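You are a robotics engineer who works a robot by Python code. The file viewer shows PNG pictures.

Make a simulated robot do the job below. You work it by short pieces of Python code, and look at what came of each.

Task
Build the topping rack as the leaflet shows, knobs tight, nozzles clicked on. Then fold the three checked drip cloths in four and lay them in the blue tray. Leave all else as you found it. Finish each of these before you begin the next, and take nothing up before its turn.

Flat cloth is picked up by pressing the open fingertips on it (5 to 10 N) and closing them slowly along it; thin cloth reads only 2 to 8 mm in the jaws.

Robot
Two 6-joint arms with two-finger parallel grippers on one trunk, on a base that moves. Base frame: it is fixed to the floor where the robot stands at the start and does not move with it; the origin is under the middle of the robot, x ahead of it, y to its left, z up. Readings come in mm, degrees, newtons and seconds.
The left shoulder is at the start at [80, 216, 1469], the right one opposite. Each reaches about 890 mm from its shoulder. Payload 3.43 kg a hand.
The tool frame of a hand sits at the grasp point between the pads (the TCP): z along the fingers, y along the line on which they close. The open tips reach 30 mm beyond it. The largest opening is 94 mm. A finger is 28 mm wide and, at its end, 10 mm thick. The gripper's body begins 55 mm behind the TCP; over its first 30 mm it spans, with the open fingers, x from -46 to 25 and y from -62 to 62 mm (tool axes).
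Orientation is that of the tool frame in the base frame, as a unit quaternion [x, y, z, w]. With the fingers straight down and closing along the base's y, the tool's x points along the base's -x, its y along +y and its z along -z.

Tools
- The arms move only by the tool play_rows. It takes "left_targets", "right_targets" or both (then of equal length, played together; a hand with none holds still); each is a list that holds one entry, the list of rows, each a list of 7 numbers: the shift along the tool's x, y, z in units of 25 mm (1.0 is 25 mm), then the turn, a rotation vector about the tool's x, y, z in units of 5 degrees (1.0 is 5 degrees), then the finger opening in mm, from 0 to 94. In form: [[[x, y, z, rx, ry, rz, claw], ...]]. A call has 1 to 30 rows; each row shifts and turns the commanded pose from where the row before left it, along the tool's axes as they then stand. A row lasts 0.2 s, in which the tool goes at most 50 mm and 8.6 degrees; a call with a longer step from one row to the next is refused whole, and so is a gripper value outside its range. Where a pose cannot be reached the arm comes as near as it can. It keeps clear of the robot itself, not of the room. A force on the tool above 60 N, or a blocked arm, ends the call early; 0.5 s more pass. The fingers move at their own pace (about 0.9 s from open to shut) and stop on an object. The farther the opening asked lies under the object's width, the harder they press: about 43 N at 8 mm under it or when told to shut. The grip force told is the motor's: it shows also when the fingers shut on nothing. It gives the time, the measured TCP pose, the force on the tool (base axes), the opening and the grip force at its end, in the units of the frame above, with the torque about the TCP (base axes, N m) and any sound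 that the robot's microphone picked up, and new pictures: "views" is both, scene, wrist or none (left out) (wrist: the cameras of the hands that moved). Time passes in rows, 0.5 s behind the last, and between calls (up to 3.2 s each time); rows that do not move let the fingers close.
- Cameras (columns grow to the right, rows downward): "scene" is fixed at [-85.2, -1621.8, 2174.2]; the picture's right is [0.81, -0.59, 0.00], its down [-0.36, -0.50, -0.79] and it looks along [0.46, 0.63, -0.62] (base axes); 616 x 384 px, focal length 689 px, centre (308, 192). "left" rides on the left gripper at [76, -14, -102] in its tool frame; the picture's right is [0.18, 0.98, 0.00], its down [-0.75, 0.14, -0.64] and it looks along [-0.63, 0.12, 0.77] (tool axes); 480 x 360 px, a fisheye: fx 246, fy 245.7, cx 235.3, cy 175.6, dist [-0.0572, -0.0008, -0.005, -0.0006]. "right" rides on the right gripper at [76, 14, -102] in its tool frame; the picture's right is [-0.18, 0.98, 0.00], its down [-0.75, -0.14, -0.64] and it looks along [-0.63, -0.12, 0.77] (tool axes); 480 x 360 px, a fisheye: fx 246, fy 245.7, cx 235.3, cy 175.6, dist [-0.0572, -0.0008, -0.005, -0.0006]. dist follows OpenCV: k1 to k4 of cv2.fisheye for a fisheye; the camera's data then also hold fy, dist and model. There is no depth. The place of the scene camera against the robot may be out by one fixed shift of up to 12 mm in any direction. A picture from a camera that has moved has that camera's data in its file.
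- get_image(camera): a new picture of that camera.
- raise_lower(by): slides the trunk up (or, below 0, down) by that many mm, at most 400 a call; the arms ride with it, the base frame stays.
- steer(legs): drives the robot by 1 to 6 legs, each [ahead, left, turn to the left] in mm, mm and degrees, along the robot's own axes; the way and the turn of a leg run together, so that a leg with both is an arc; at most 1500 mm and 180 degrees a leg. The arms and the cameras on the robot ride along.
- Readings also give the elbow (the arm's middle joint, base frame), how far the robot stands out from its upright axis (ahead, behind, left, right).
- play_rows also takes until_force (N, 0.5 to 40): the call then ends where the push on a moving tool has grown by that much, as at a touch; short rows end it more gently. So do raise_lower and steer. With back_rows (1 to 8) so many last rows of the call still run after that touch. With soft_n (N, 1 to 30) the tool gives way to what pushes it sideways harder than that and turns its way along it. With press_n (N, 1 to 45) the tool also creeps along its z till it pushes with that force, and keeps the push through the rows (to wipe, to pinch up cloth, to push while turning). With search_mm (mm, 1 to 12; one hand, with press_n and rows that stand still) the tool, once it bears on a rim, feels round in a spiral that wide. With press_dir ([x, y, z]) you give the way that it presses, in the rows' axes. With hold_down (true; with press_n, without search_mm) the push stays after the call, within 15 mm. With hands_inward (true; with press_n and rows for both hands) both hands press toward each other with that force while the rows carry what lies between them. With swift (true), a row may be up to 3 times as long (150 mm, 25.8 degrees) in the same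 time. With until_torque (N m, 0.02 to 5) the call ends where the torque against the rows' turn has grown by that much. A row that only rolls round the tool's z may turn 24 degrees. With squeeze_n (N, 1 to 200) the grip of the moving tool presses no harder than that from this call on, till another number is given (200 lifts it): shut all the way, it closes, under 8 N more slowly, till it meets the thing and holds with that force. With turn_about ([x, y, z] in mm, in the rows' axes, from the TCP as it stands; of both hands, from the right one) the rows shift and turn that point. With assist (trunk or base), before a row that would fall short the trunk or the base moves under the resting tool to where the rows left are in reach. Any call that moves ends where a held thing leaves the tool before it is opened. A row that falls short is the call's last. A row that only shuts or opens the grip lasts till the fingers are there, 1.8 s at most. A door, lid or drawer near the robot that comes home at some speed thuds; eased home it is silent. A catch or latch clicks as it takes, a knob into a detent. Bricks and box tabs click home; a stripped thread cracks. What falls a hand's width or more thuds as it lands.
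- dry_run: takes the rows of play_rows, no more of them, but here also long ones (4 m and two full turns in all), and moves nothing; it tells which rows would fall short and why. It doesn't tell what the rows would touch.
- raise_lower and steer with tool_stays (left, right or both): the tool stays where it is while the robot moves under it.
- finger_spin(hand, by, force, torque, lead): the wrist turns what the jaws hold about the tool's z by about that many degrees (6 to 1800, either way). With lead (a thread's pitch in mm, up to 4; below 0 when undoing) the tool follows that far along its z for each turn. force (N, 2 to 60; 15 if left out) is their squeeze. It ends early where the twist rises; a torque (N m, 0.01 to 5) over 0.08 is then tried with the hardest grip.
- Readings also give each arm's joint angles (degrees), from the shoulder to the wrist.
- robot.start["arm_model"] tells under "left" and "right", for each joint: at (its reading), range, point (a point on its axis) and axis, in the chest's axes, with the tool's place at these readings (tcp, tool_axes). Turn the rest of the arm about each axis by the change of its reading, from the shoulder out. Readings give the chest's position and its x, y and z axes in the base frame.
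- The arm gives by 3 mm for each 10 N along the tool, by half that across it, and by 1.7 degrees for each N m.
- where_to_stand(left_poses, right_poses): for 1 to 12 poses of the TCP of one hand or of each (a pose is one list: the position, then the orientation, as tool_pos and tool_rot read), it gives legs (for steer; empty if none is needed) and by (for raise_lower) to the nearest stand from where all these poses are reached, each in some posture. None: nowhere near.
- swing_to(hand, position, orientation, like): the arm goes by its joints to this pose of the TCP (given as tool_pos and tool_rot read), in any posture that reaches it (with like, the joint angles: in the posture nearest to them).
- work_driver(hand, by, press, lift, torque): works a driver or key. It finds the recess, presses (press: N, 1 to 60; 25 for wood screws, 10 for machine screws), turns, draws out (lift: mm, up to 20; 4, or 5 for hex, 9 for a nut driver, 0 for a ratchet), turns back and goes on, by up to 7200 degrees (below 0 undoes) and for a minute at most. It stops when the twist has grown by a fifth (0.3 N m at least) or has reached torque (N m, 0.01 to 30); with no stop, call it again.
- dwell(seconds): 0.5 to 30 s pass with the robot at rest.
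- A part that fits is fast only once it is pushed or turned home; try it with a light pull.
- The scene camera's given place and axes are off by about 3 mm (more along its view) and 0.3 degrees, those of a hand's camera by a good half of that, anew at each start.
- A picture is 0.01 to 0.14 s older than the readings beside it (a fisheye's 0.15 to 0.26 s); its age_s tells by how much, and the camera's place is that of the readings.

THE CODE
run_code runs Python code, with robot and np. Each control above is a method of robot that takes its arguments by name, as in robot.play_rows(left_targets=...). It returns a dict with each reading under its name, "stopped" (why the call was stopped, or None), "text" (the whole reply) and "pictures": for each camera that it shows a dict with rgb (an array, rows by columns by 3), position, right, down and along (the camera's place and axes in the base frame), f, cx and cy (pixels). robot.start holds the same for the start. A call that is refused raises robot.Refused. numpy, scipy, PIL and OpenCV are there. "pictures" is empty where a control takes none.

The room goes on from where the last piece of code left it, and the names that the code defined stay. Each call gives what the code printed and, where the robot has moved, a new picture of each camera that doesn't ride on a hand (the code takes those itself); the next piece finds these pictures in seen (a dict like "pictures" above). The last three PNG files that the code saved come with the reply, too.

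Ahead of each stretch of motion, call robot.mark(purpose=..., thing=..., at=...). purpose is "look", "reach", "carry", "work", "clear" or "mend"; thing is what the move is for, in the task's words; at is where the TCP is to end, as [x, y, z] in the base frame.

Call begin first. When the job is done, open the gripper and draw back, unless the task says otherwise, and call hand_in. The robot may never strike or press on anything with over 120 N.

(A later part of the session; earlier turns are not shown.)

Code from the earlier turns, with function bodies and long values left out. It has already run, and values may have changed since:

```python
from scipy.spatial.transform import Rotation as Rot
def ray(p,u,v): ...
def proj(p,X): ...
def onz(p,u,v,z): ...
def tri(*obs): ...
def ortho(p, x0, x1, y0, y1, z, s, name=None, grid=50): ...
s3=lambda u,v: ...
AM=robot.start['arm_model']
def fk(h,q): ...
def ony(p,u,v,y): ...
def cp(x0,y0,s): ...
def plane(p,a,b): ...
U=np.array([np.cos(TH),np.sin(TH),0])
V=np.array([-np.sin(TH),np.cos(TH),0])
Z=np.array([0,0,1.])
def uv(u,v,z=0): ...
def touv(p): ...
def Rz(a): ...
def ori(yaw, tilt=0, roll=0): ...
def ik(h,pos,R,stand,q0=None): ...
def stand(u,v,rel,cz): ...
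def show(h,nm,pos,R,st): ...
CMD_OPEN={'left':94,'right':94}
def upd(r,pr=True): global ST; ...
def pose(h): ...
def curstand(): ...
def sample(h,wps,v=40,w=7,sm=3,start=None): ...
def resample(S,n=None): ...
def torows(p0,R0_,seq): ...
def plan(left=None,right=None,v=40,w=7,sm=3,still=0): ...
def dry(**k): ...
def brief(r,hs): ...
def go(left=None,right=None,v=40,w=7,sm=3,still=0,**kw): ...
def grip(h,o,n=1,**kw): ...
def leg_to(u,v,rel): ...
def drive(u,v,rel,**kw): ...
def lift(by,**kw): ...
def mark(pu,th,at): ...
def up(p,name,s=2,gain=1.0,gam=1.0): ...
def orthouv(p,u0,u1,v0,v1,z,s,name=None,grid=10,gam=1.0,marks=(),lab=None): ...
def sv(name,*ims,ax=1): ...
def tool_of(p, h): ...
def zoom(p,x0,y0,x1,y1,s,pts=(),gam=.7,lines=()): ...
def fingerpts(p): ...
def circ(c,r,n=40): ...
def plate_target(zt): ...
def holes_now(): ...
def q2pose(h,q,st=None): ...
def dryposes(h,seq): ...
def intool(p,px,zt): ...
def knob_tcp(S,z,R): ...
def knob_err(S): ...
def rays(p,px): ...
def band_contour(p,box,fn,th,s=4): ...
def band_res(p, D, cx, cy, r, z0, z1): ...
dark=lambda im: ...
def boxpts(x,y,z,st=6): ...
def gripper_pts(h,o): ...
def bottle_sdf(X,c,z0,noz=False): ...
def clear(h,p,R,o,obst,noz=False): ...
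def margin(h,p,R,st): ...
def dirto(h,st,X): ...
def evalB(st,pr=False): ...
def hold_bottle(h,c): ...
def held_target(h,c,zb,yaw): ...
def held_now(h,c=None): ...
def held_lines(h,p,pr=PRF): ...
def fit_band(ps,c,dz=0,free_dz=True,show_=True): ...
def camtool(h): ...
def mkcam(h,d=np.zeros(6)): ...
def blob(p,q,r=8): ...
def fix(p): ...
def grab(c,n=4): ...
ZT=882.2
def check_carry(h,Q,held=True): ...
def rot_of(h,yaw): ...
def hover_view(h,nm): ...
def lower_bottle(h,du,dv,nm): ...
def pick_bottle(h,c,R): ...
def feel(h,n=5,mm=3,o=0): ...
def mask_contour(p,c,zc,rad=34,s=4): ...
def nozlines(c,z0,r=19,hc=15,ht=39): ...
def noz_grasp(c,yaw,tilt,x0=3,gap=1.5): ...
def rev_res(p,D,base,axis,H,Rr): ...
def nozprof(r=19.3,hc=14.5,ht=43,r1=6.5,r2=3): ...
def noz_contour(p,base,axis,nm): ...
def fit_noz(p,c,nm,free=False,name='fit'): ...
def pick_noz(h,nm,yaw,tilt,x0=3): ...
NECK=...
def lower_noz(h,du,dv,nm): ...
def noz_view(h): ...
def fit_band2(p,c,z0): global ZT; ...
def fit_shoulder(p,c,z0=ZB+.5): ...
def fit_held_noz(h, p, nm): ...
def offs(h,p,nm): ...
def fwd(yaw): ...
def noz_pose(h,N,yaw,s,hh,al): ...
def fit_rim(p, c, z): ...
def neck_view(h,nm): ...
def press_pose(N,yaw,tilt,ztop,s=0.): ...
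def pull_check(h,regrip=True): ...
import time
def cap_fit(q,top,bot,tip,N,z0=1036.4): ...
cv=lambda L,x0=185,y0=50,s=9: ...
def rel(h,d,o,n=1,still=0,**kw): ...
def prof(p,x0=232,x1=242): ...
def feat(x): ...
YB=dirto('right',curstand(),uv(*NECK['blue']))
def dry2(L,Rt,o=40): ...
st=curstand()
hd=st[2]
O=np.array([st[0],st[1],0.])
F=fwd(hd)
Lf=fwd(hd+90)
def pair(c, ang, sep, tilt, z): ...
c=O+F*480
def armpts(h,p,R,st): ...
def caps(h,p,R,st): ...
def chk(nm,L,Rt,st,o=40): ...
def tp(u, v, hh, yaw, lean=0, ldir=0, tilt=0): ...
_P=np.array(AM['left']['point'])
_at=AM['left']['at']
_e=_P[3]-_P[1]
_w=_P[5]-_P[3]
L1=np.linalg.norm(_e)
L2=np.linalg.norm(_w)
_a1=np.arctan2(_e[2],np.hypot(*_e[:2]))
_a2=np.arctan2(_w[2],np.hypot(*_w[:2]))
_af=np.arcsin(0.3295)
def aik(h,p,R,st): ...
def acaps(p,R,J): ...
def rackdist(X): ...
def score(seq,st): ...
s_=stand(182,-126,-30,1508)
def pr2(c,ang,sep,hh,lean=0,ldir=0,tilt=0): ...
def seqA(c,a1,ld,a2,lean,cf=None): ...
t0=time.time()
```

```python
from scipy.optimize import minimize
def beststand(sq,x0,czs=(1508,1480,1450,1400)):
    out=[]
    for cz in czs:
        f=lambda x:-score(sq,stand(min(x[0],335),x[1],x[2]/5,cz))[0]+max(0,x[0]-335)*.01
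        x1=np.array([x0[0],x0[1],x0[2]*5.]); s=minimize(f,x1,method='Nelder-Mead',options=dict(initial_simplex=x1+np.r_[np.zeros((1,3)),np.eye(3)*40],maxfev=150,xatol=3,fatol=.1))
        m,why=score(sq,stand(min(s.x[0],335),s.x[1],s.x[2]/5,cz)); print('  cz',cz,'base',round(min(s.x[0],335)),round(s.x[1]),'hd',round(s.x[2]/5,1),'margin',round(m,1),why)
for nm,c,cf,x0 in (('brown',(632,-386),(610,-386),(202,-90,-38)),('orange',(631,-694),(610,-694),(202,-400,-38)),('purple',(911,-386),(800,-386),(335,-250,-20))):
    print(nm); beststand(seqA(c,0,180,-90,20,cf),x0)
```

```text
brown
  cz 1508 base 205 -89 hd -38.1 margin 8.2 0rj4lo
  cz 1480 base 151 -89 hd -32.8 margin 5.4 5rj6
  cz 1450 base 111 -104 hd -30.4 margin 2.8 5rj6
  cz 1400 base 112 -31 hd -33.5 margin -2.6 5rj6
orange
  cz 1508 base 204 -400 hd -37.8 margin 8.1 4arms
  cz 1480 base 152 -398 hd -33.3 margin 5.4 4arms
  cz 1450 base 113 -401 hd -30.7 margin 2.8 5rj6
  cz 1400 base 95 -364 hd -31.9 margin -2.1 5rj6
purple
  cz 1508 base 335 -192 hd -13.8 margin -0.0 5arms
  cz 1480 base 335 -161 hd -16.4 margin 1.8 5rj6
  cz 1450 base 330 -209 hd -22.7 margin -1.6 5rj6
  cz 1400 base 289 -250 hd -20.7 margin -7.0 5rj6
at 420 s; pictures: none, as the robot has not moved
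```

```python
pl,Rl=pose('left'); pr,Rr=pose('right')
Ll=(pl+Z*35+uv(10,-40),ori(33,26),60); Rt=(pr+Z*50,ori(YB,23),45)
dry(left=[Ll],right=[(*Rt,14)],sm=2)
st0=curstand(); lg=leg_to(205,-89,-38); print(lg)
def along(st0,lg,k):
    a=np.radians(lg[2])*k; t=np.radians(lg[2]); vx,vy=lg[0]*k,lg[1]*k
    d=np.array([vx,vy]) if abs(a)<1e-6 else np.array([np.sin(a)*vx-(1-np.cos(a))*vy,(1-np.cos(a))*vx+np.sin(a)*vy])/a
    d=Rz(st0[2])[:2,:2]@d; return (st0[0]+d[0],st0[1]+d[1],st0[2]+np.degrees(a),st0[3])
def ride(P_,s0,s1):
    Rr_=Rz(s1[2]-s0[2]); return Rr_@(P_[0]-[s0[0],s0[1],0])+[s1[0],s1[1],s1[3]-s0[3]],Rr_@P_[1]
for k in np.linspace(0,1,9):
    s1=along(st0,lg,k); chk(str(touv([s1[0],s1[1]])[:2].round()),ride(Ll,st0,s1),ride(Rt,st0,s1),s1,60)
```

```text
rows 5
every row is in reach
[-139.16760316093126, 14.597634010899085, -65.8]
[ 335. -112.] | l j=[24, -3, 137, 5, -108, -8] e=0 obst=129 | r j=[-39, -10, 140, 0, -107, 0] e=0 obst=34 | arms 233 grip 232
[ 318. -117.] | l j=[24, -3, 137, 5, -108, -8] e=0 obst=83 | r j=[-39, -10, 140, 0, -107, 0] e=0 obst=36 | arms 233 grip 232
[ 301. -120.] | l j=[24, -3, 137, 5, -108, -8] e=0 obst=64 | r j=[-39, -10, 140, 0, -107, 0] e=0 obst=60 | arms 233 grip 232
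[ 284. -120.] | l j=[24, -3, 137, 5, -108, -8] e=0 obst=63 | r j=[-39, -10, 140, 0, -107, 0] e=0 obst=100 | arms 233 grip 232
[ 266. -118.] | l j=[24, -3, 137, 5, -108, -8] e=0 obst=86 | r j=[-39, -10, 140, 0, -107, 0] e=0 obst=141 | arms 233 grip 232
[ 250. -114.] | l j=[24, -3, 137, 5, -108, -8] e=0 obst=109 | r j=[-39, -10, 140, 0, -107, 0] e=0 obst=170 | arms 233 grip 232
[ 233. -107.] | l j=[24, -3, 137, 5, -108, -8] e=0 obst=114 | r j=[-39, -10, 140, 0, -107, 0] e=0 obst=196 | arms 233 grip 232
[219. -97.] | l j=[24, -3, 137, 5, -108, -8] e=0 obst=106 | r j=[-39, -10, 140, 0, -107, 0] e=0 obst=227 | arms 233 grip 232
[205. -86.] | l j=[24, -3, 137, 5, -108, -8] e=0 obst=104 | r j=[-39, -10, 140, 0, -107, 0] e=0 obst=259 | arms 233 grip 232
at 420 s; pictures: scene
```

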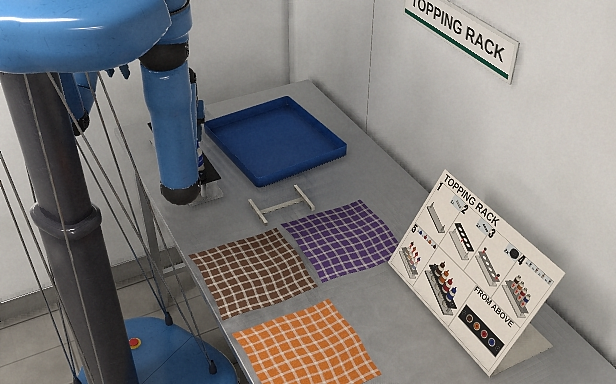

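```python
mark('clear','topping rack',Rt[0])
go(left=[Ll],right=[(*Rt,14)],sm=2)
mark('reach','brown drip cloth',tp(632,-493,60,90)[0])
drive(205,-89,-38)
S2=grab('scene',8); sv('a',zoom(S2,130,80,250,220,7,gam=.8))
```

```text
t 421.2 stopped: None | chest z 1508.3
  left uv [ 539.7  389.3 1155.7] tool_pos=[591.3, 305.3, 1155.7] force=[-0.7, 0.7, -0.2] moment=[0.01, -0.33, -0.24] opening=58.5 grasp_force=0.0 joint angles=[23.8, -2.8, 0.0, 137.2, 4.6, -108.8, -7.5]
  right uv [ 629.6   28.2 1132.9] tool_pos=[626.8, -65.2, 1132.9] force=[-0.4, 0.8, -1.5] moment=[-0.05, -0.14, -0.17] opening=45.5 grasp_force=0.1 joint angles=[-39.2, -10.3, 0.0, 140.5, 0.1, -107.3, 0.2]
  >> left joints allow a turn about the tool's z of: [160.0, -180.0] | right joints allow a turn about the tool's z of: [170.0, -170.0]
t 424.6 stopped: None | chest z 1508.3
  left uv [ 746.5  -67.9 1155.1] tool_pos=[728.3, -177.5, 1155.1] force=[-0.9, 0.5, -0.9] moment=[-0.23, -0.29, -0.02] opening=58.5 grasp_force=0.1 joint angles=[23.8, -2.8, 0.0, 137.1, 4.6, -108.7, -7.4]
  right uv [ 454.6 -298.5 1132.4] tool_pos=[405.5, -362.4, 1132.4] force=[0.6, 0.0, -0.2] moment=[0.04, 0.03, 0.02] opening=45.5 grasp_force=0.1 joint angles=[-39.2, -10.3, 0.0, 140.4, 0.1, -107.2, 0.2]
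base uv [201.6 -88.1] rel -37.5
at 425 s; pictures: scene, a.png
```

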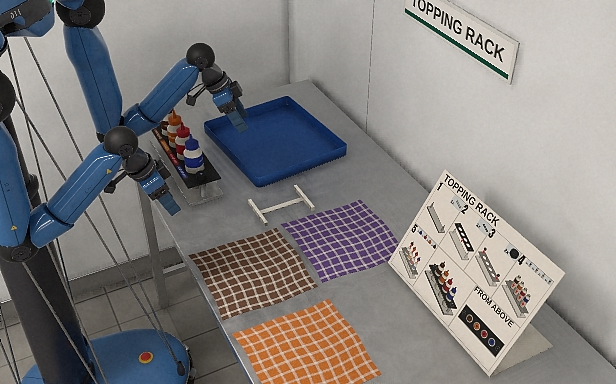

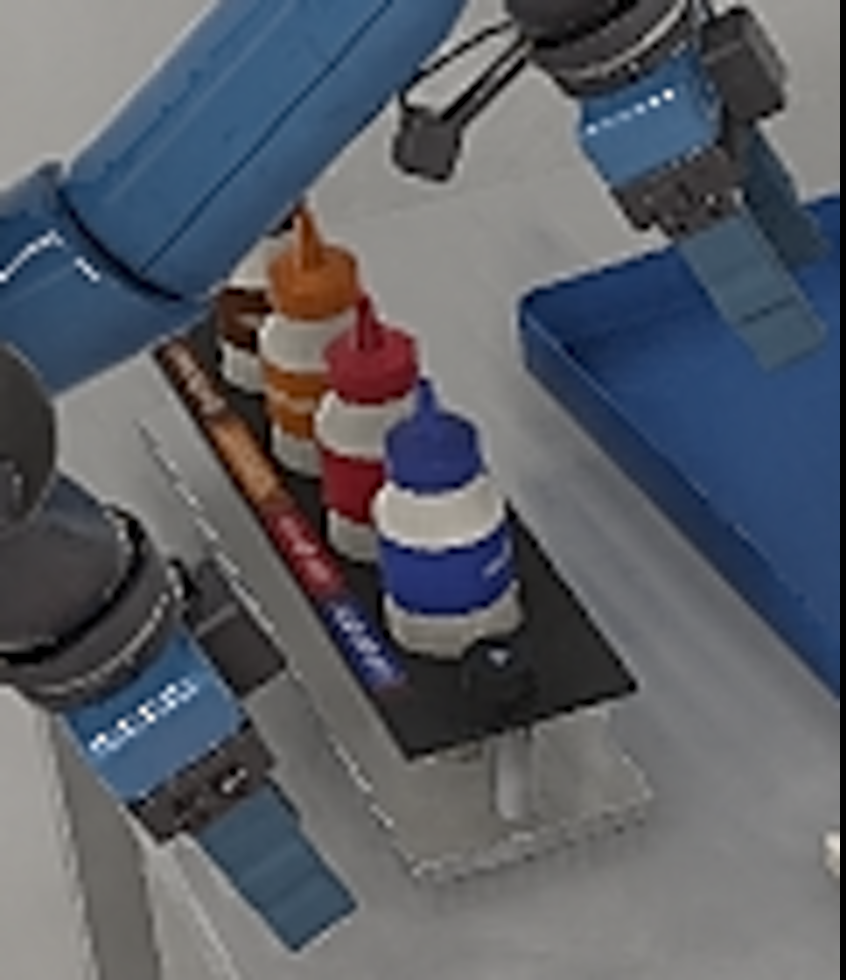

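```python
def chkQ(Q,st=None,every=2):
    st=st or curstand(); hs=list(Q); n=len(Q[hs[0]])
    sq=[(Q['left'][i][:2] if 'left' in Q else pose('left'),Q['right'][i][:2] if 'right' in Q else pose('right')) for i in range(n)]
    g=[min(rackdist(gripper_pts(hh,Q[hh][i][2])[::5]@Q[hh][i][1].T+Q[hh][i][0]).min() for i in range(n)) for hh in hs]
    gg=min(np.linalg.norm((gripper_pts('left',60)[::5]@a[1].T+a[0])[:,None]-(gripper_pts('right',60)[::5]@b[1].T+b[0]),axis=2).min() for a,b in sq)
    print('margin',score(sq,st),'gripper-obst',np.round(g),'gripper-gripper',round(gg))
HL=tp(634,-278,75,-90); HR=tp(628,-496,75,90)
wl=[(*tp(690,-215,170,-65,12,150),60),(*HL,60)]; wr=[(*tp(570,-450,150,55,10,180),60),(*HR,60)]
Q=dry(left=wl,right=wr); chkQ(Q)
```

```text
rows 16
every row is in reach
margin (np.float64(4.256545322407874), '8lj6') gripper-obst [119. 266.] gripper-gripper 116
at 425 s; pictures: scene
```

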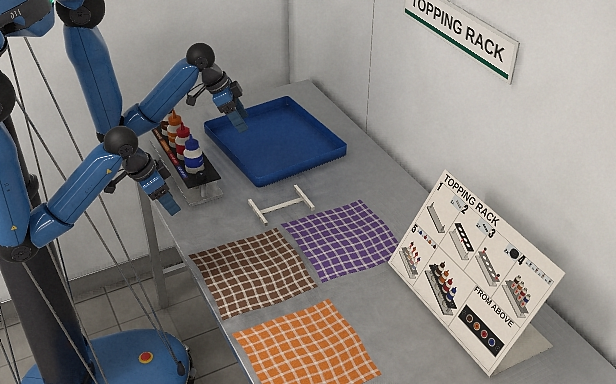

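```python
mark('reach','brown drip cloth',HR[0])
go(left=wl,right=wr,still=2)
CL=grab('left',6); CR=grab('right',6)
sv('a',orthouv(CL,470,790,-550,-220,ZT+1.5,2.5,grid=10,lab=50),orthouv(CR,470,790,-550,-220,ZT+1.5,2.5,grid=10,lab=50))
sv('b',zoom(CL,0,0,480,360,2,gam=.8),zoom(CR,0,0,480,360,2,gam=.8))
```

```text
t 428.3 stopped: None | chest z 1508.3
  left uv [ 633.4 -277.8  987.3] tool_pos=[585.4, -368.4, 987.3] force=[-0.2, 1.4, 2.4] moment=[-0.3, -0.22, -0.15] opening=58.5 grasp_force=0.1 joint angles=[-15.5, 5.5, 0.0, 98.6, 0.0, -103.7, -36.7]
  right uv [ 627.2 -495.7  987.2] tool_pos=[547.0, -583.0, 987.2] force=[-0.1, 0.3, -0.2] moment=[-0.15, 0.12, 0.13] opening=60.5 grasp_force=0.1 joint angles=[-16.6, 28.9, 0.0, 64.8, 0.0, -93.8, -110.9]
  >> left joints allow a turn about the tool's z of: [130.0, -200.0] | right joints allow a turn about the tool's z of: [280.0, -60.0]
at 428 s; pictures: scene, a.png, b.png
```

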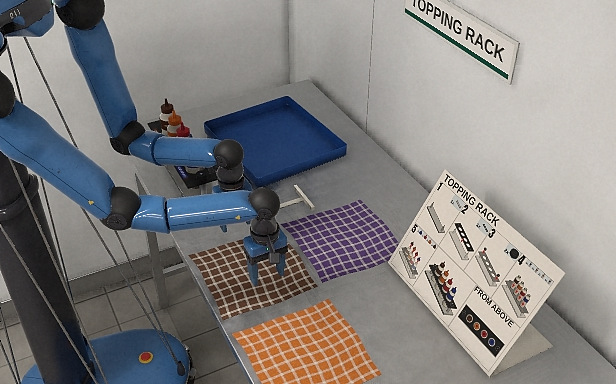

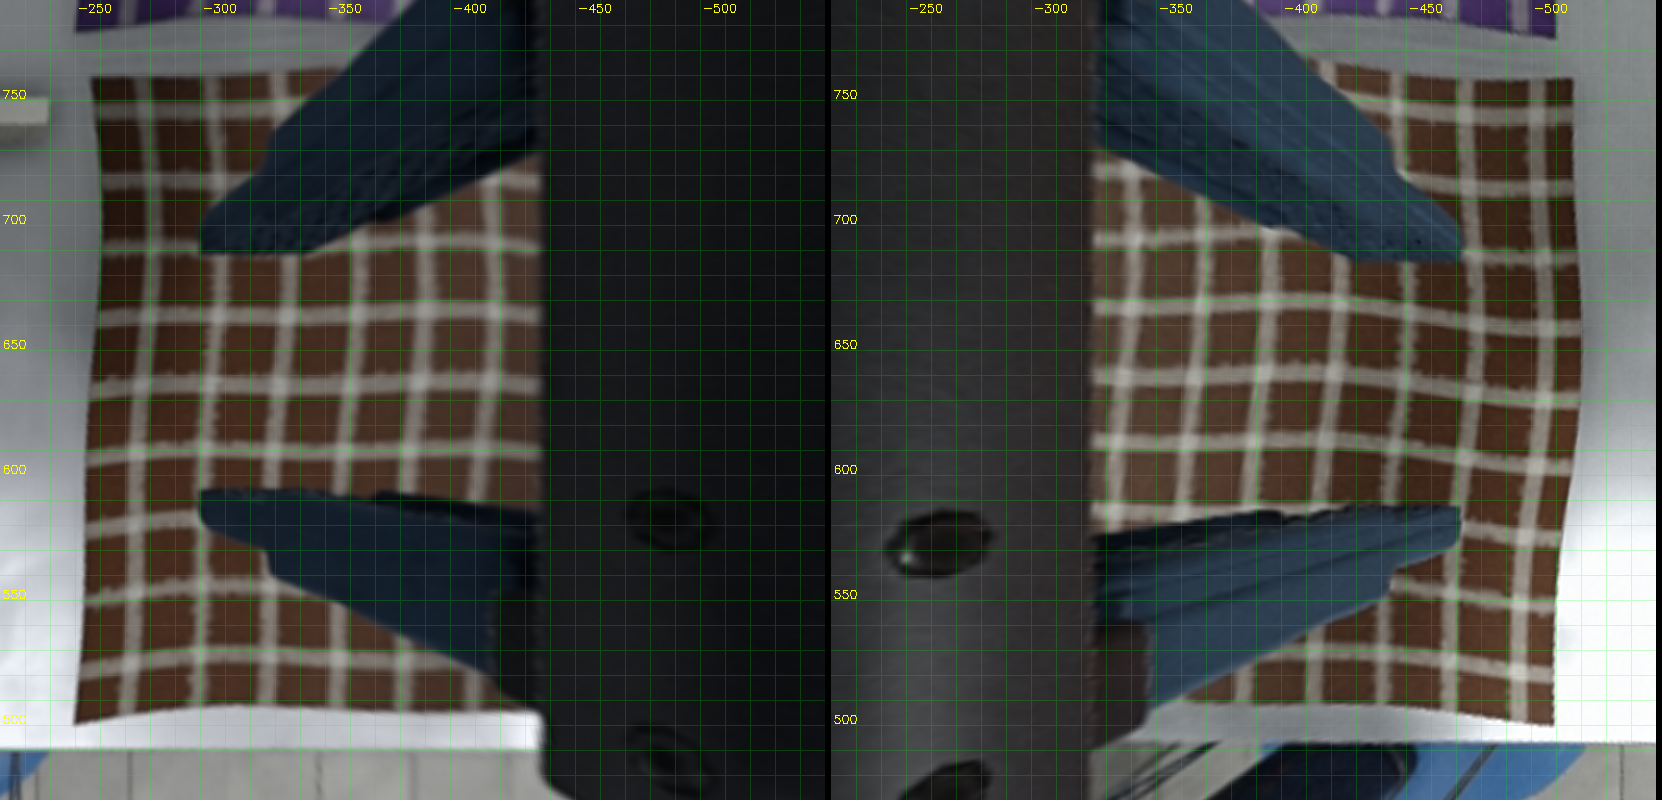

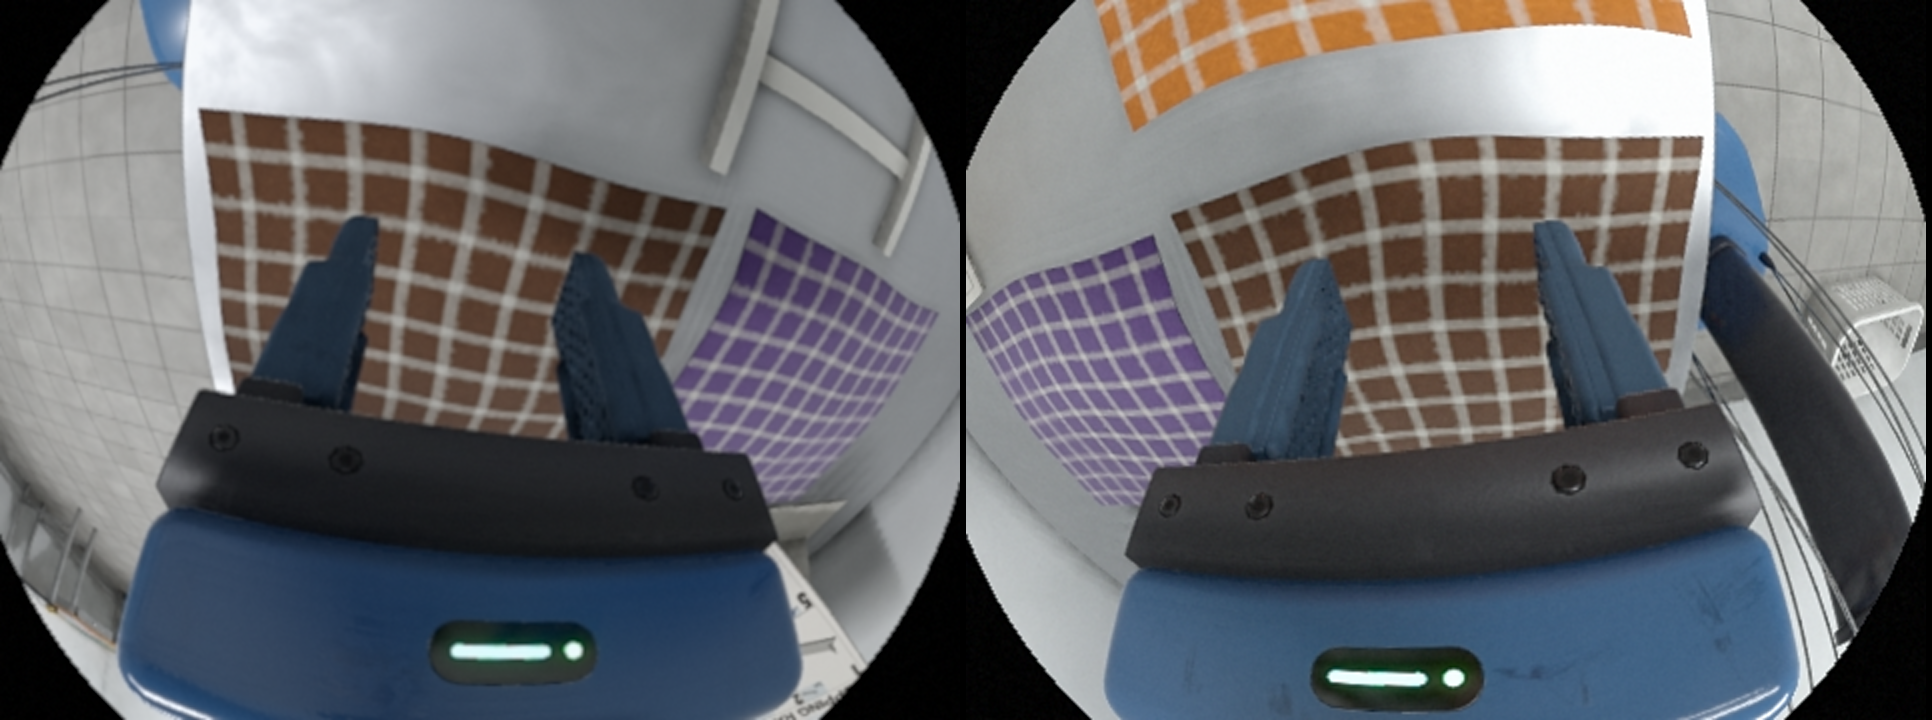

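```python
def both(rowsL,rowsR=None,**kw):
    r=robot.play_rows(left_targets=[rowsL],right_targets=[rowsR or rowsL],**kw); upd(r,False)
    CMD_OPEN['left']=rowsL[-1][6]; CMD_OPEN['right']=(rowsR or rowsL)[-1][6]; brief(r,['left','right']); return r
def opens(L): return [[0,0,0,0,0,0,o] for o in L]
PL=tp(631.5,-279,4,-90); PR=tp(630,-498,4,90)
mark('reach','brown drip cloth',PR[0])
go(left=[(PL[0]+Z*14,PL[1],60,25),(*PL,60,8)],right=[(PR[0]+Z*14,PR[1],60,25),(*PR,60,8)],sm=2)
mark('work','brown drip cloth',PR[0]-Z*3)
both(opens([60,60,60,52,44,36,28,20,12,0,0]),press_n=7,squeeze_n=200)
CL=grab('left',4); CR=grab('right',4)
sv('b',zoom(CL,0,0,480,360,2,gam=.8),zoom(CR,0,0,480,360,2,gam=.8))
```

```text
t 429.8 stopped: None | chest z 1508.3
  left uv [ 631.6 -278.   916.6] tool_pos=[583.6, -368.3, 916.6] force=[-0.1, 1.0, 0.3] moment=[-0.35, -0.09, 0.05] opening=58.5 grasp_force=0.1 joint angles=[-15.7, 5.3, 0.0, 86.1, 0.2, -91.5, -36.5]
  right uv [ 630.4 -497.9  916. ] tool_pos=[549.9, -585.6, 916.0] force=[-0.3, 0.8, 0.5] moment=[-0.05, -0.16, -0.05] opening=60.5 grasp_force=0.0 joint angles=[-16.6, 32.7, 0.0, 45.3, 0.0, -78.1, -111.0]
  >> left joints allow a turn about the tool's z of: [130.0, -200.0] | right joints allow a turn about the tool's z of: [280.0, -60.0]
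t 438.4 stopped: None | chest z 1508.3
  left uv [ 631.3 -279.   911.7] tool_pos=[583.1, -369.2, 911.7] force=[-1.5, -2.4, 7.5] moment=[-0.1, -0.17, 0.1] opening=2.9 grasp_force=7.6 joint angles=[-15.8, 5.7, 0.0, 84.7, 0.1, -90.4, -36.4]
  right uv [ 631.1 -497.8  911.6] tool_pos=[550.6, -585.6, 911.6] force=[0.5, 1.4, 6.6] moment=[0.08, 0.11, -0.02] opening=3.2 grasp_force=10.1 joint angles=[-16.6, 33.0, 0.0, 43.7, 0.0, -76.3, -111.3]
  >> left joints allow a turn about the tool's z of: [130.0, -200.0] | right joints allow a turn about the tool's z of: [280.0, -60.0]
at 438 s; pictures: scene, b.png
```

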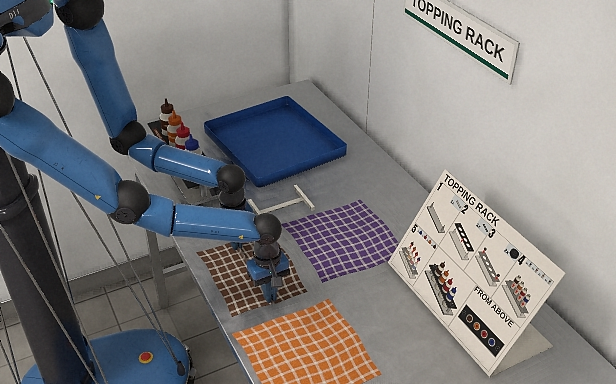

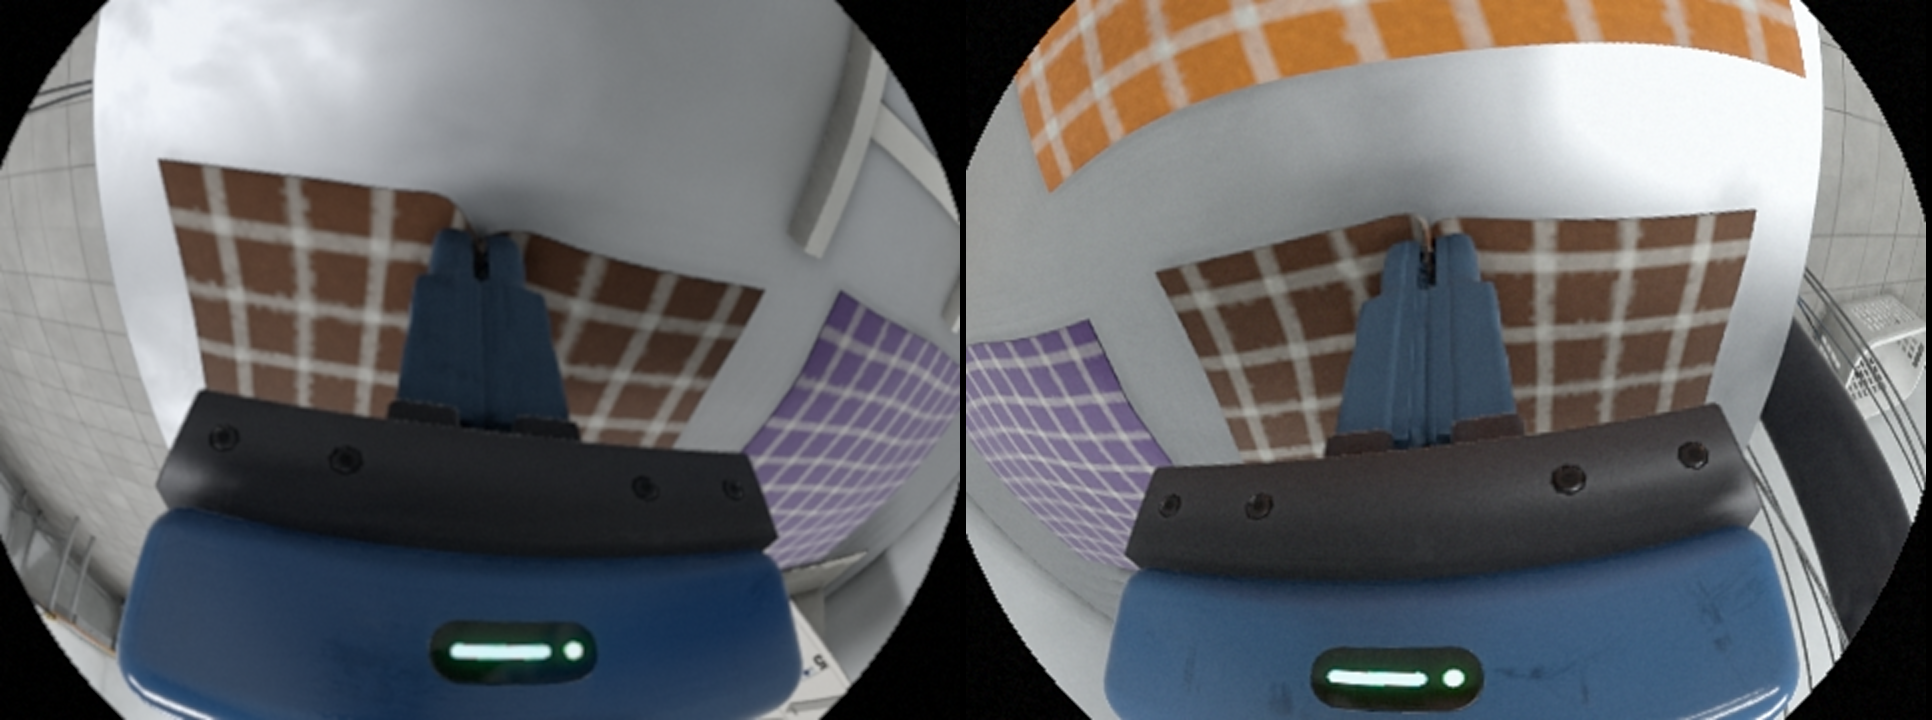

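```python
sv('a',orthouv(CL,470,790,-420,-220,ZT+1.5,2.5,grid=10,lab=50),orthouv(CR,470,790,-550,-350,ZT+1.5,2.5,grid=10,lab=50))
S=grab('scene',6)
sv('b',zoom(CL,190,70,290,170,6,gam=.6),zoom(CR,180,70,280,170,6,gam=.6))
sv('c',zoom(S,170,180,340,340,6,gam=.8))
```

```text
at 438 s; pictures: a.png, b.png, c.png
```

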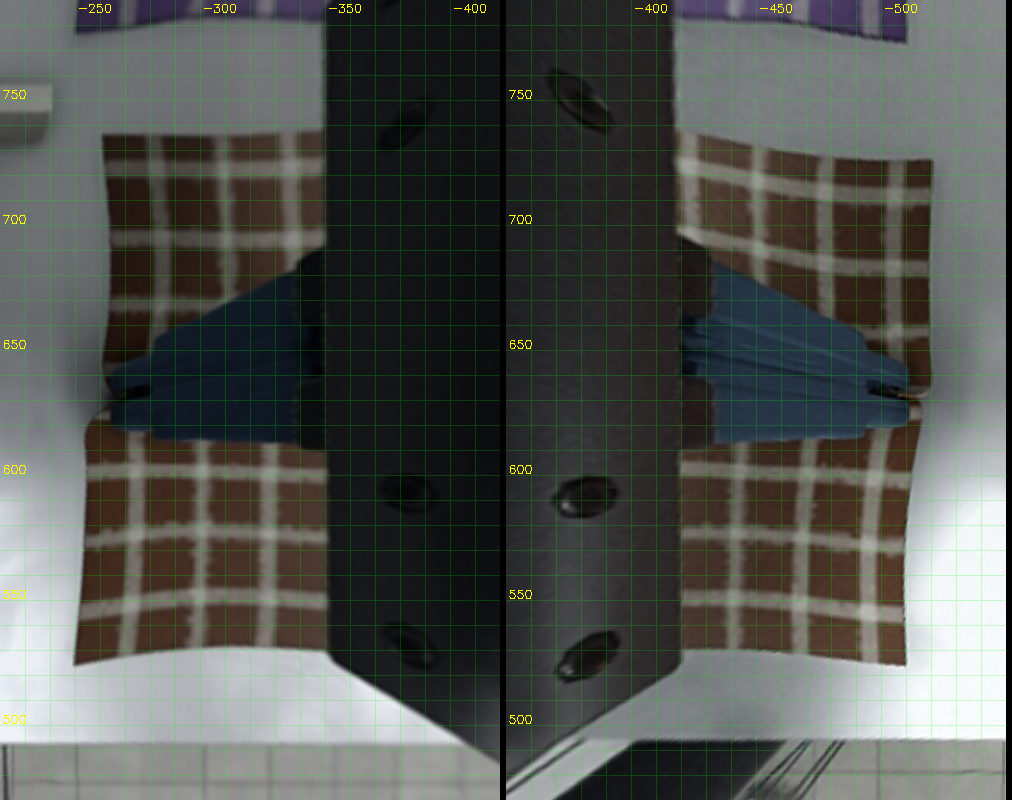

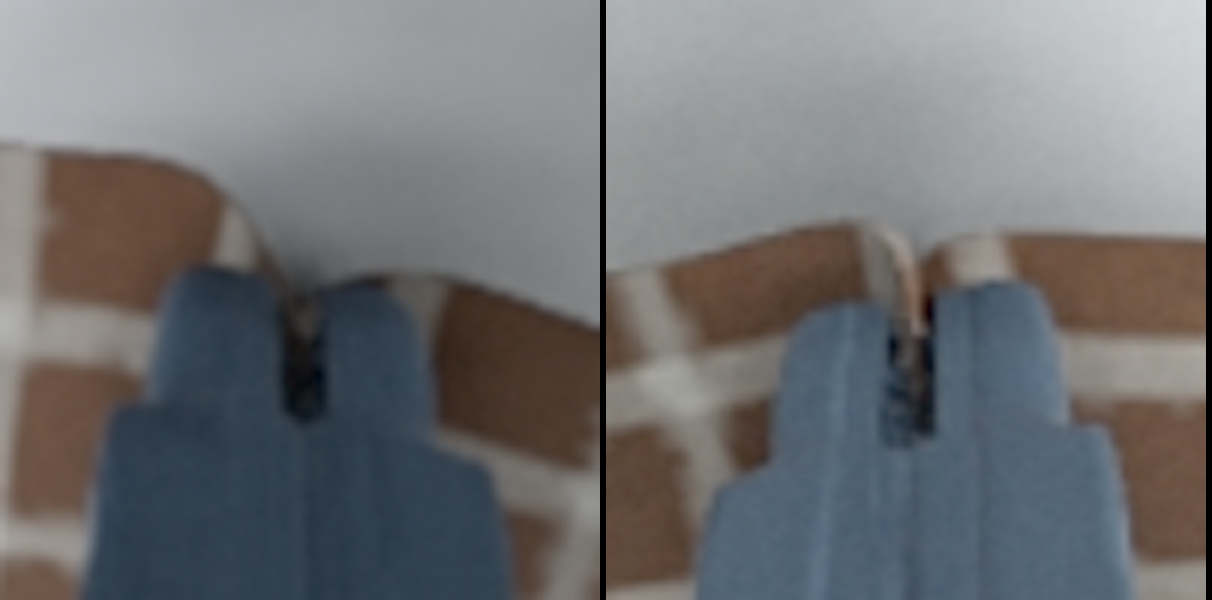

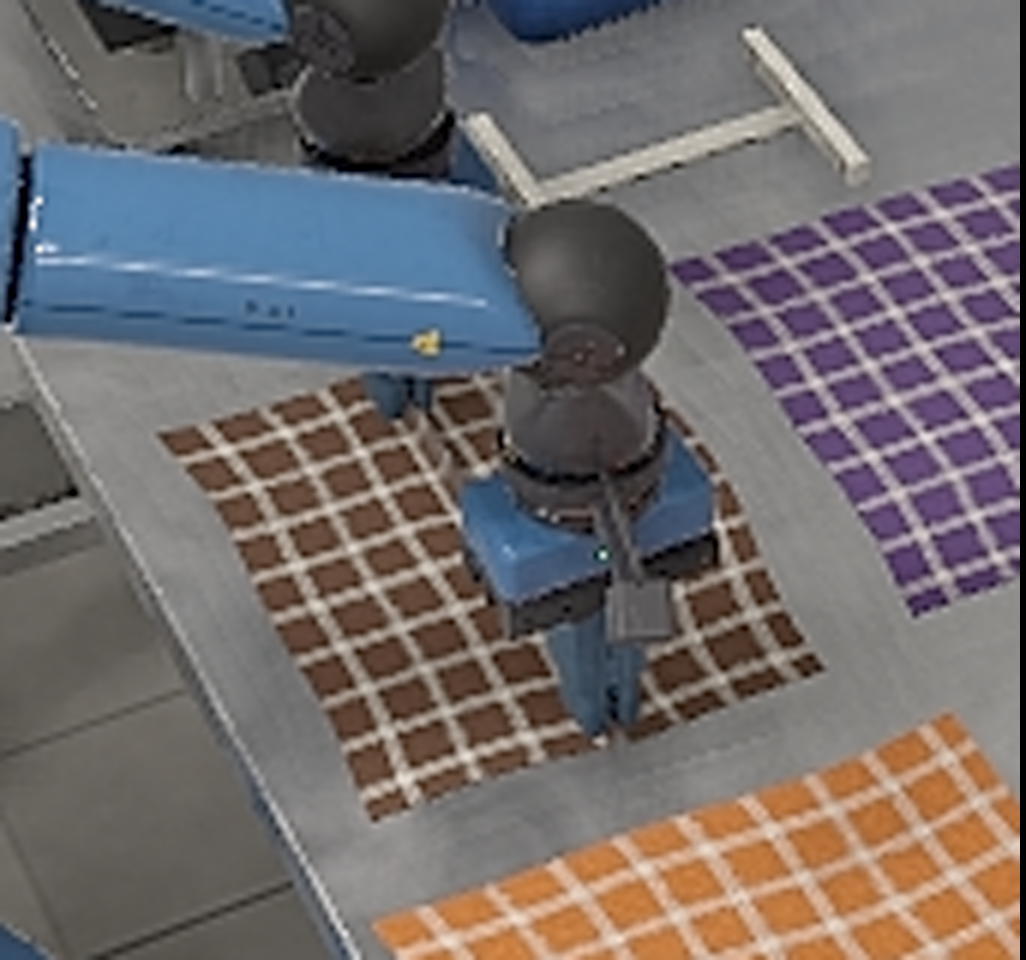

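```python
vL,vR=-279,-497.5
wl=[(*tp(640,vL,40,-90,2,180),0,16),(*tp(665,vL,119,-90,8,180),0,20)]; wr=[(*tp(640,vR,40,90,2,180),0,16),(*tp(665,vR,119,90,8,180),0,20)]
Q=plan(wl,wr,sm=2)[1]; chkQ(Q)
mark('work','brown drip cloth',wr[-1][0])
go(left=wl,right=wr,sm=2,still=2)
CL=grab('left',4); CR=grab('right',4); S=grab('scene',6)
sv('b',zoom(CL,0,0,480,360,2,gam=.8),zoom(CR,0,0,480,360,2,gam=.8))
sv('c',zoom(S,170,170,340,330,6,gam=.8))
```

```text
margin (np.float64(7.698081609954514), '7lj6') gripper-obst [121. 289.] gripper-gripper 118
t 440.5 stopped: None | chest z 1508.3
  left uv [ 661.7 -279.5 1028.9] tool_pos=[613.1, -374.2, 1028.9] force=[-1.4, 2.7, -0.6] moment=[-0.65, -0.3, -0.14] opening=2.9 grasp_force=6.9 joint angles=[-15.8, 7.2, 0.0, 103.8, -6.8, -106.3, -39.0]
  right uv [ 661.1 -497.7 1027.2] tool_pos=[580.3, -590.0, 1027.2] force=[-0.2, 0.4, -1.6] moment=[-0.06, 0.12, -0.17] opening=2.9 grasp_force=9.3 joint angles=[-16.8, 30.0, 0.0, 69.8, 2.7, -92.6, -110.4]
  >> left joints allow a turn about the tool's z of: [130.0, -210.0] | right joints allow a turn about the tool's z of: [280.0, -60.0]
at 443 s; pictures: scene, b.png, c.png
```

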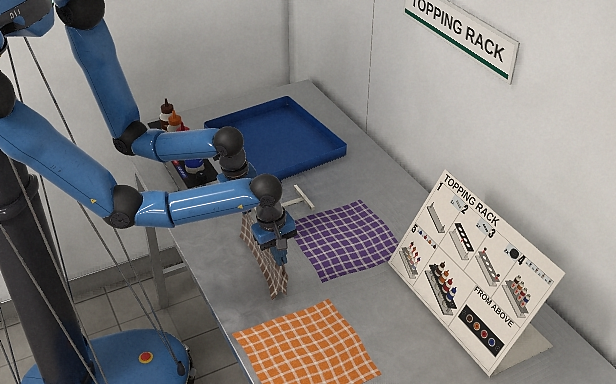

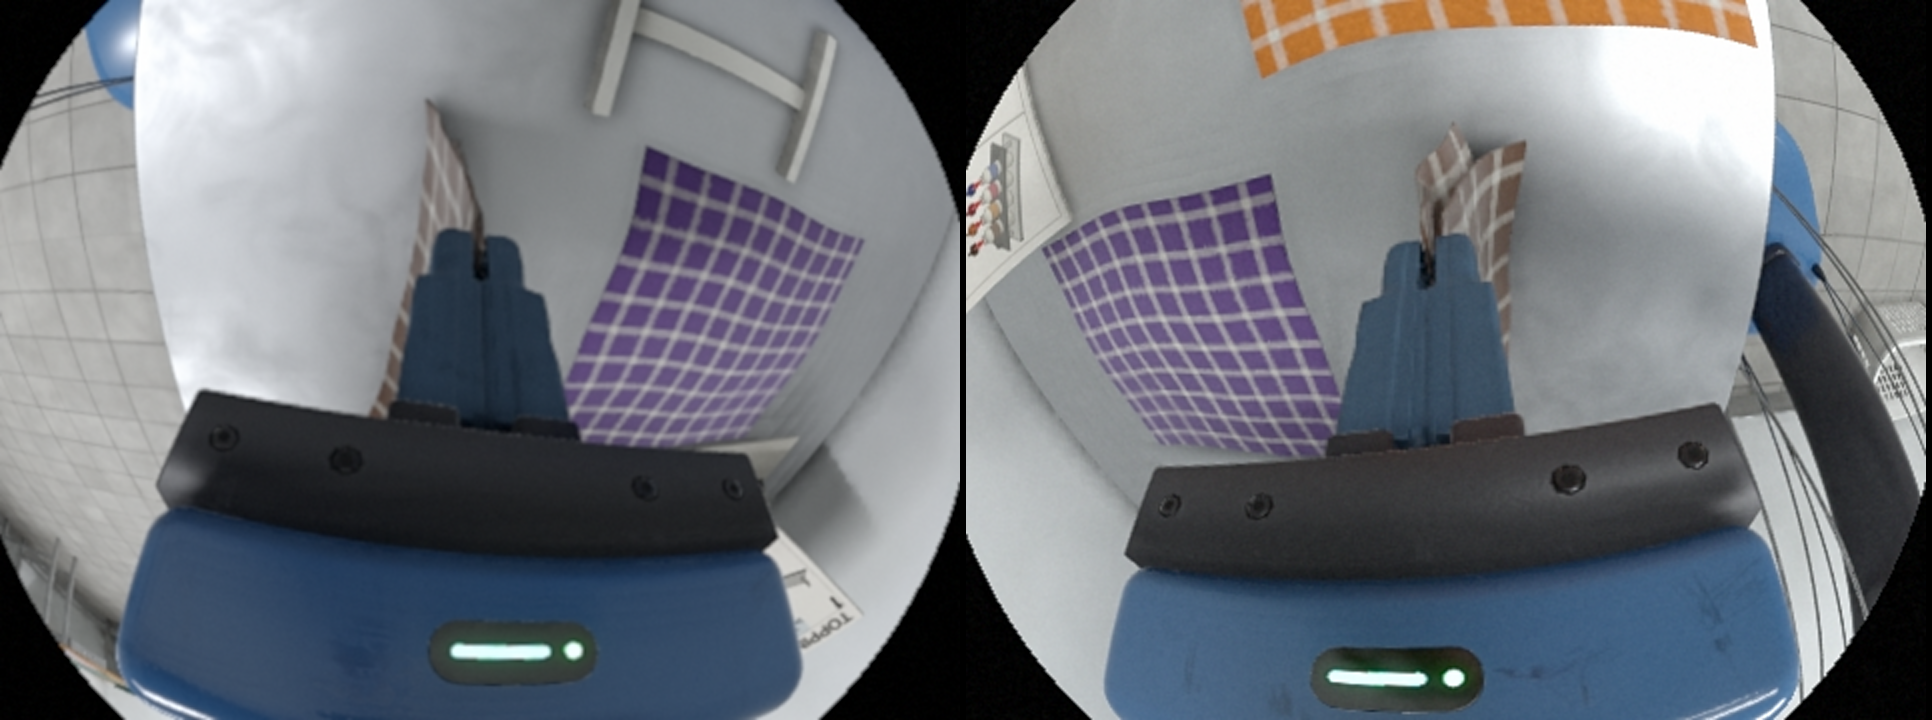

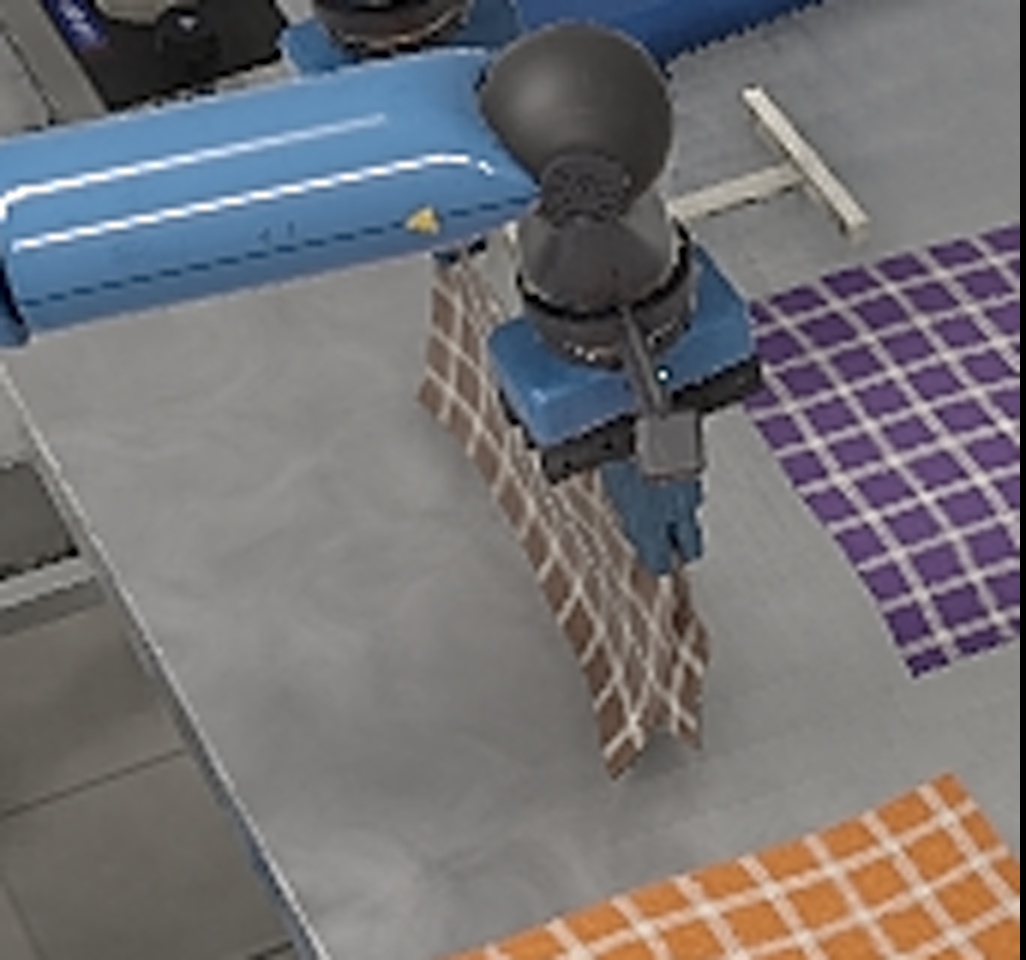

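```python
def T(*obs):
    r=tri(*obs); X=r[0] if isinstance(r,tuple) else r
    return touv(X)-[0,0,ZT],(r[1] if isinstance(r,tuple) else '')
print(T((CL,215,49),(S,170+418/6-.5,170+398/6-.5)))
print(T((CR,279.5,70.5),(S,170+615/6-.5,170+780/6-.5)))
print(T((CR,243.5,61),(S,170+699/6-.5,170+750/6-.5)))
for a in ((500,530),(560,640),(590,710)):
    print(touv(onz(S,170+a[0]/6-.5,170+a[1]/6-.5,ZT+1)))
sv('a',zoom(CL,170,30,290,210,5,gam=.7),zoom(CR,190,40,310,210,5,gam=.7))
```

```text
(array([ 655.3, -247.4,   -0.7]), [[-0.0, -0.0], [-0.0, 0.2]])
(array([ 634.7, -500.6,   -7.9]), [[-0.2, -0.1], [-0.9, -0.0]])
(array([ 667., -520.,   12.]), [[-0.1, 0.0], [-0.3, 0.2]])
[ 652.8 -347.7  883.2]
[ 647.7 -423.4  883.2]
[ 641.4 -467.6  883.2]
at 443 s; pictures: a.png
```

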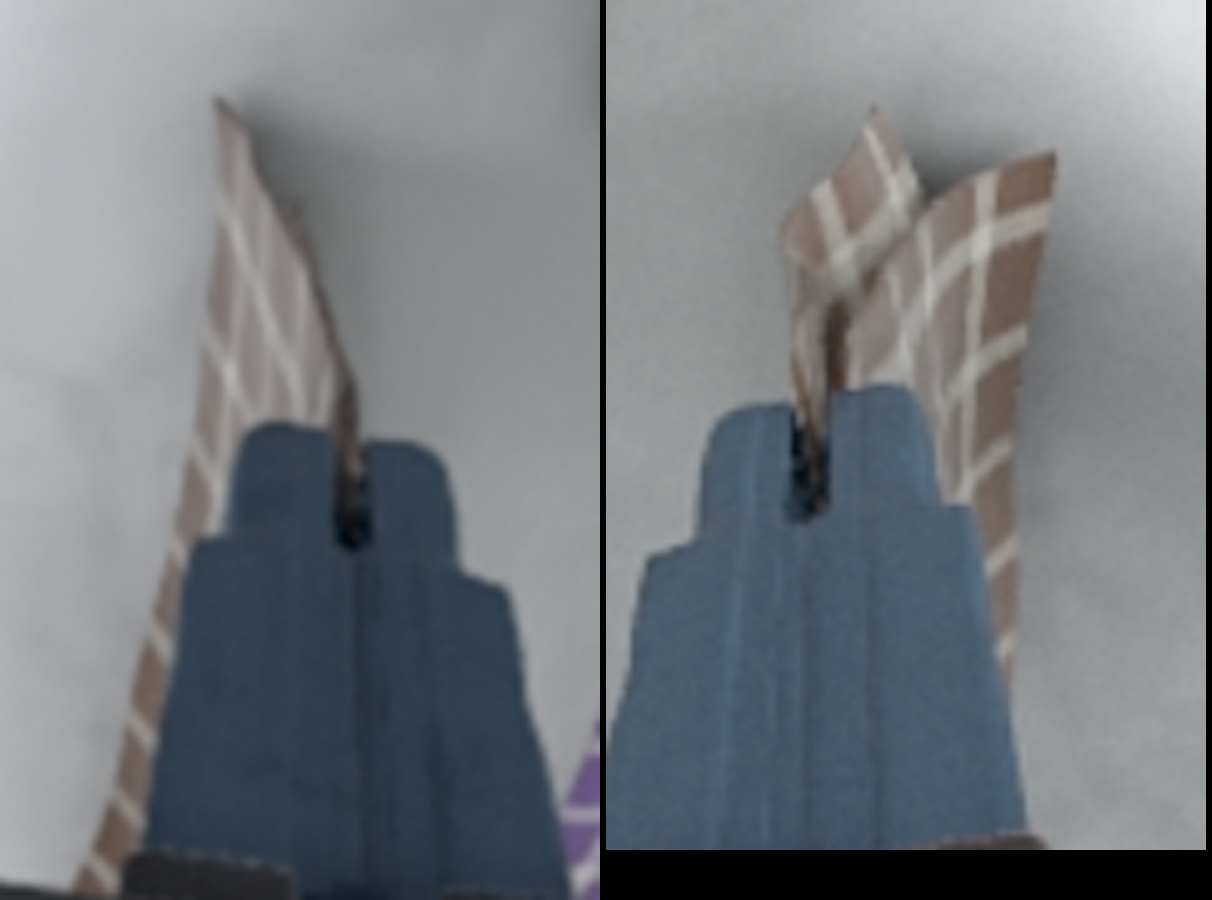

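```python
path=[(684,135,10,12),(668,122,12,14),(630,96,14,18),(585,52,18,18),(557,19,20,14),(548,11,20,8)]
wl=[(*tp(u_,vL,h_,-90,le,180),0,sp) for u_,h_,le,sp in path]; wr=[(*tp(u_,vR,h_,90,le,180),0,sp) for u_,h_,le,sp in path]
Q=dry(left=wl,right=wr,sm=2); chkQ(Q)
```

```text
rows 16
every row is in reach
margin (np.float64(7.051472904539466), '1lj6') gripper-obst [137. 317.] gripper-gripper 118
at 443 s; pictures: scene
```

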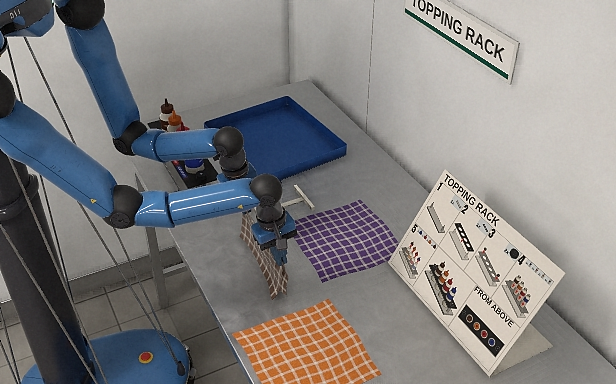

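```python
mark('work','brown drip cloth',wr[0][0])
go(left=wl[:1],right=wr[:1],sm=1,still=2)
CL=grab('left',4); CR=grab('right',4); S=grab('scene',6)
sv('a',zoom(CL,170,30,290,210,5,gam=.7),zoom(CR,190,40,310,210,5,gam=.7))
sv('c',zoom(S,170,170,340,330,6,gam=.8))
```

```text
t 443.7 stopped: None | chest z 1508.3
  left uv [ 678.9 -278.7 1046.4] tool_pos=[630.2, -376.0, 1046.4] force=[0.4, 1.5, -0.2] moment=[-0.46, -0.11, -0.32] opening=2.9 grasp_force=6.8 joint angles=[-14.6, 8.6, 0.0, 105.0, -8.5, -107.3, -40.6]
  right uv [ 679.3 -497.4 1046.1] tool_pos=[598.3, -592.3, 1046.1] force=[-0.7, 0.5, -0.4] moment=[0.02, 0.09, 0.07] opening=2.9 grasp_force=9.8 joint angles=[-17.1, 32.0, 0.0, 69.7, 3.5, -92.3, -110.4]
  >> left joints allow a turn about the tool's z of: [130.0, -210.0] | right joints allow a turn about the tool's z of: [280.0, -60.0]
at 444 s; pictures: scene, a.png, c.png
```

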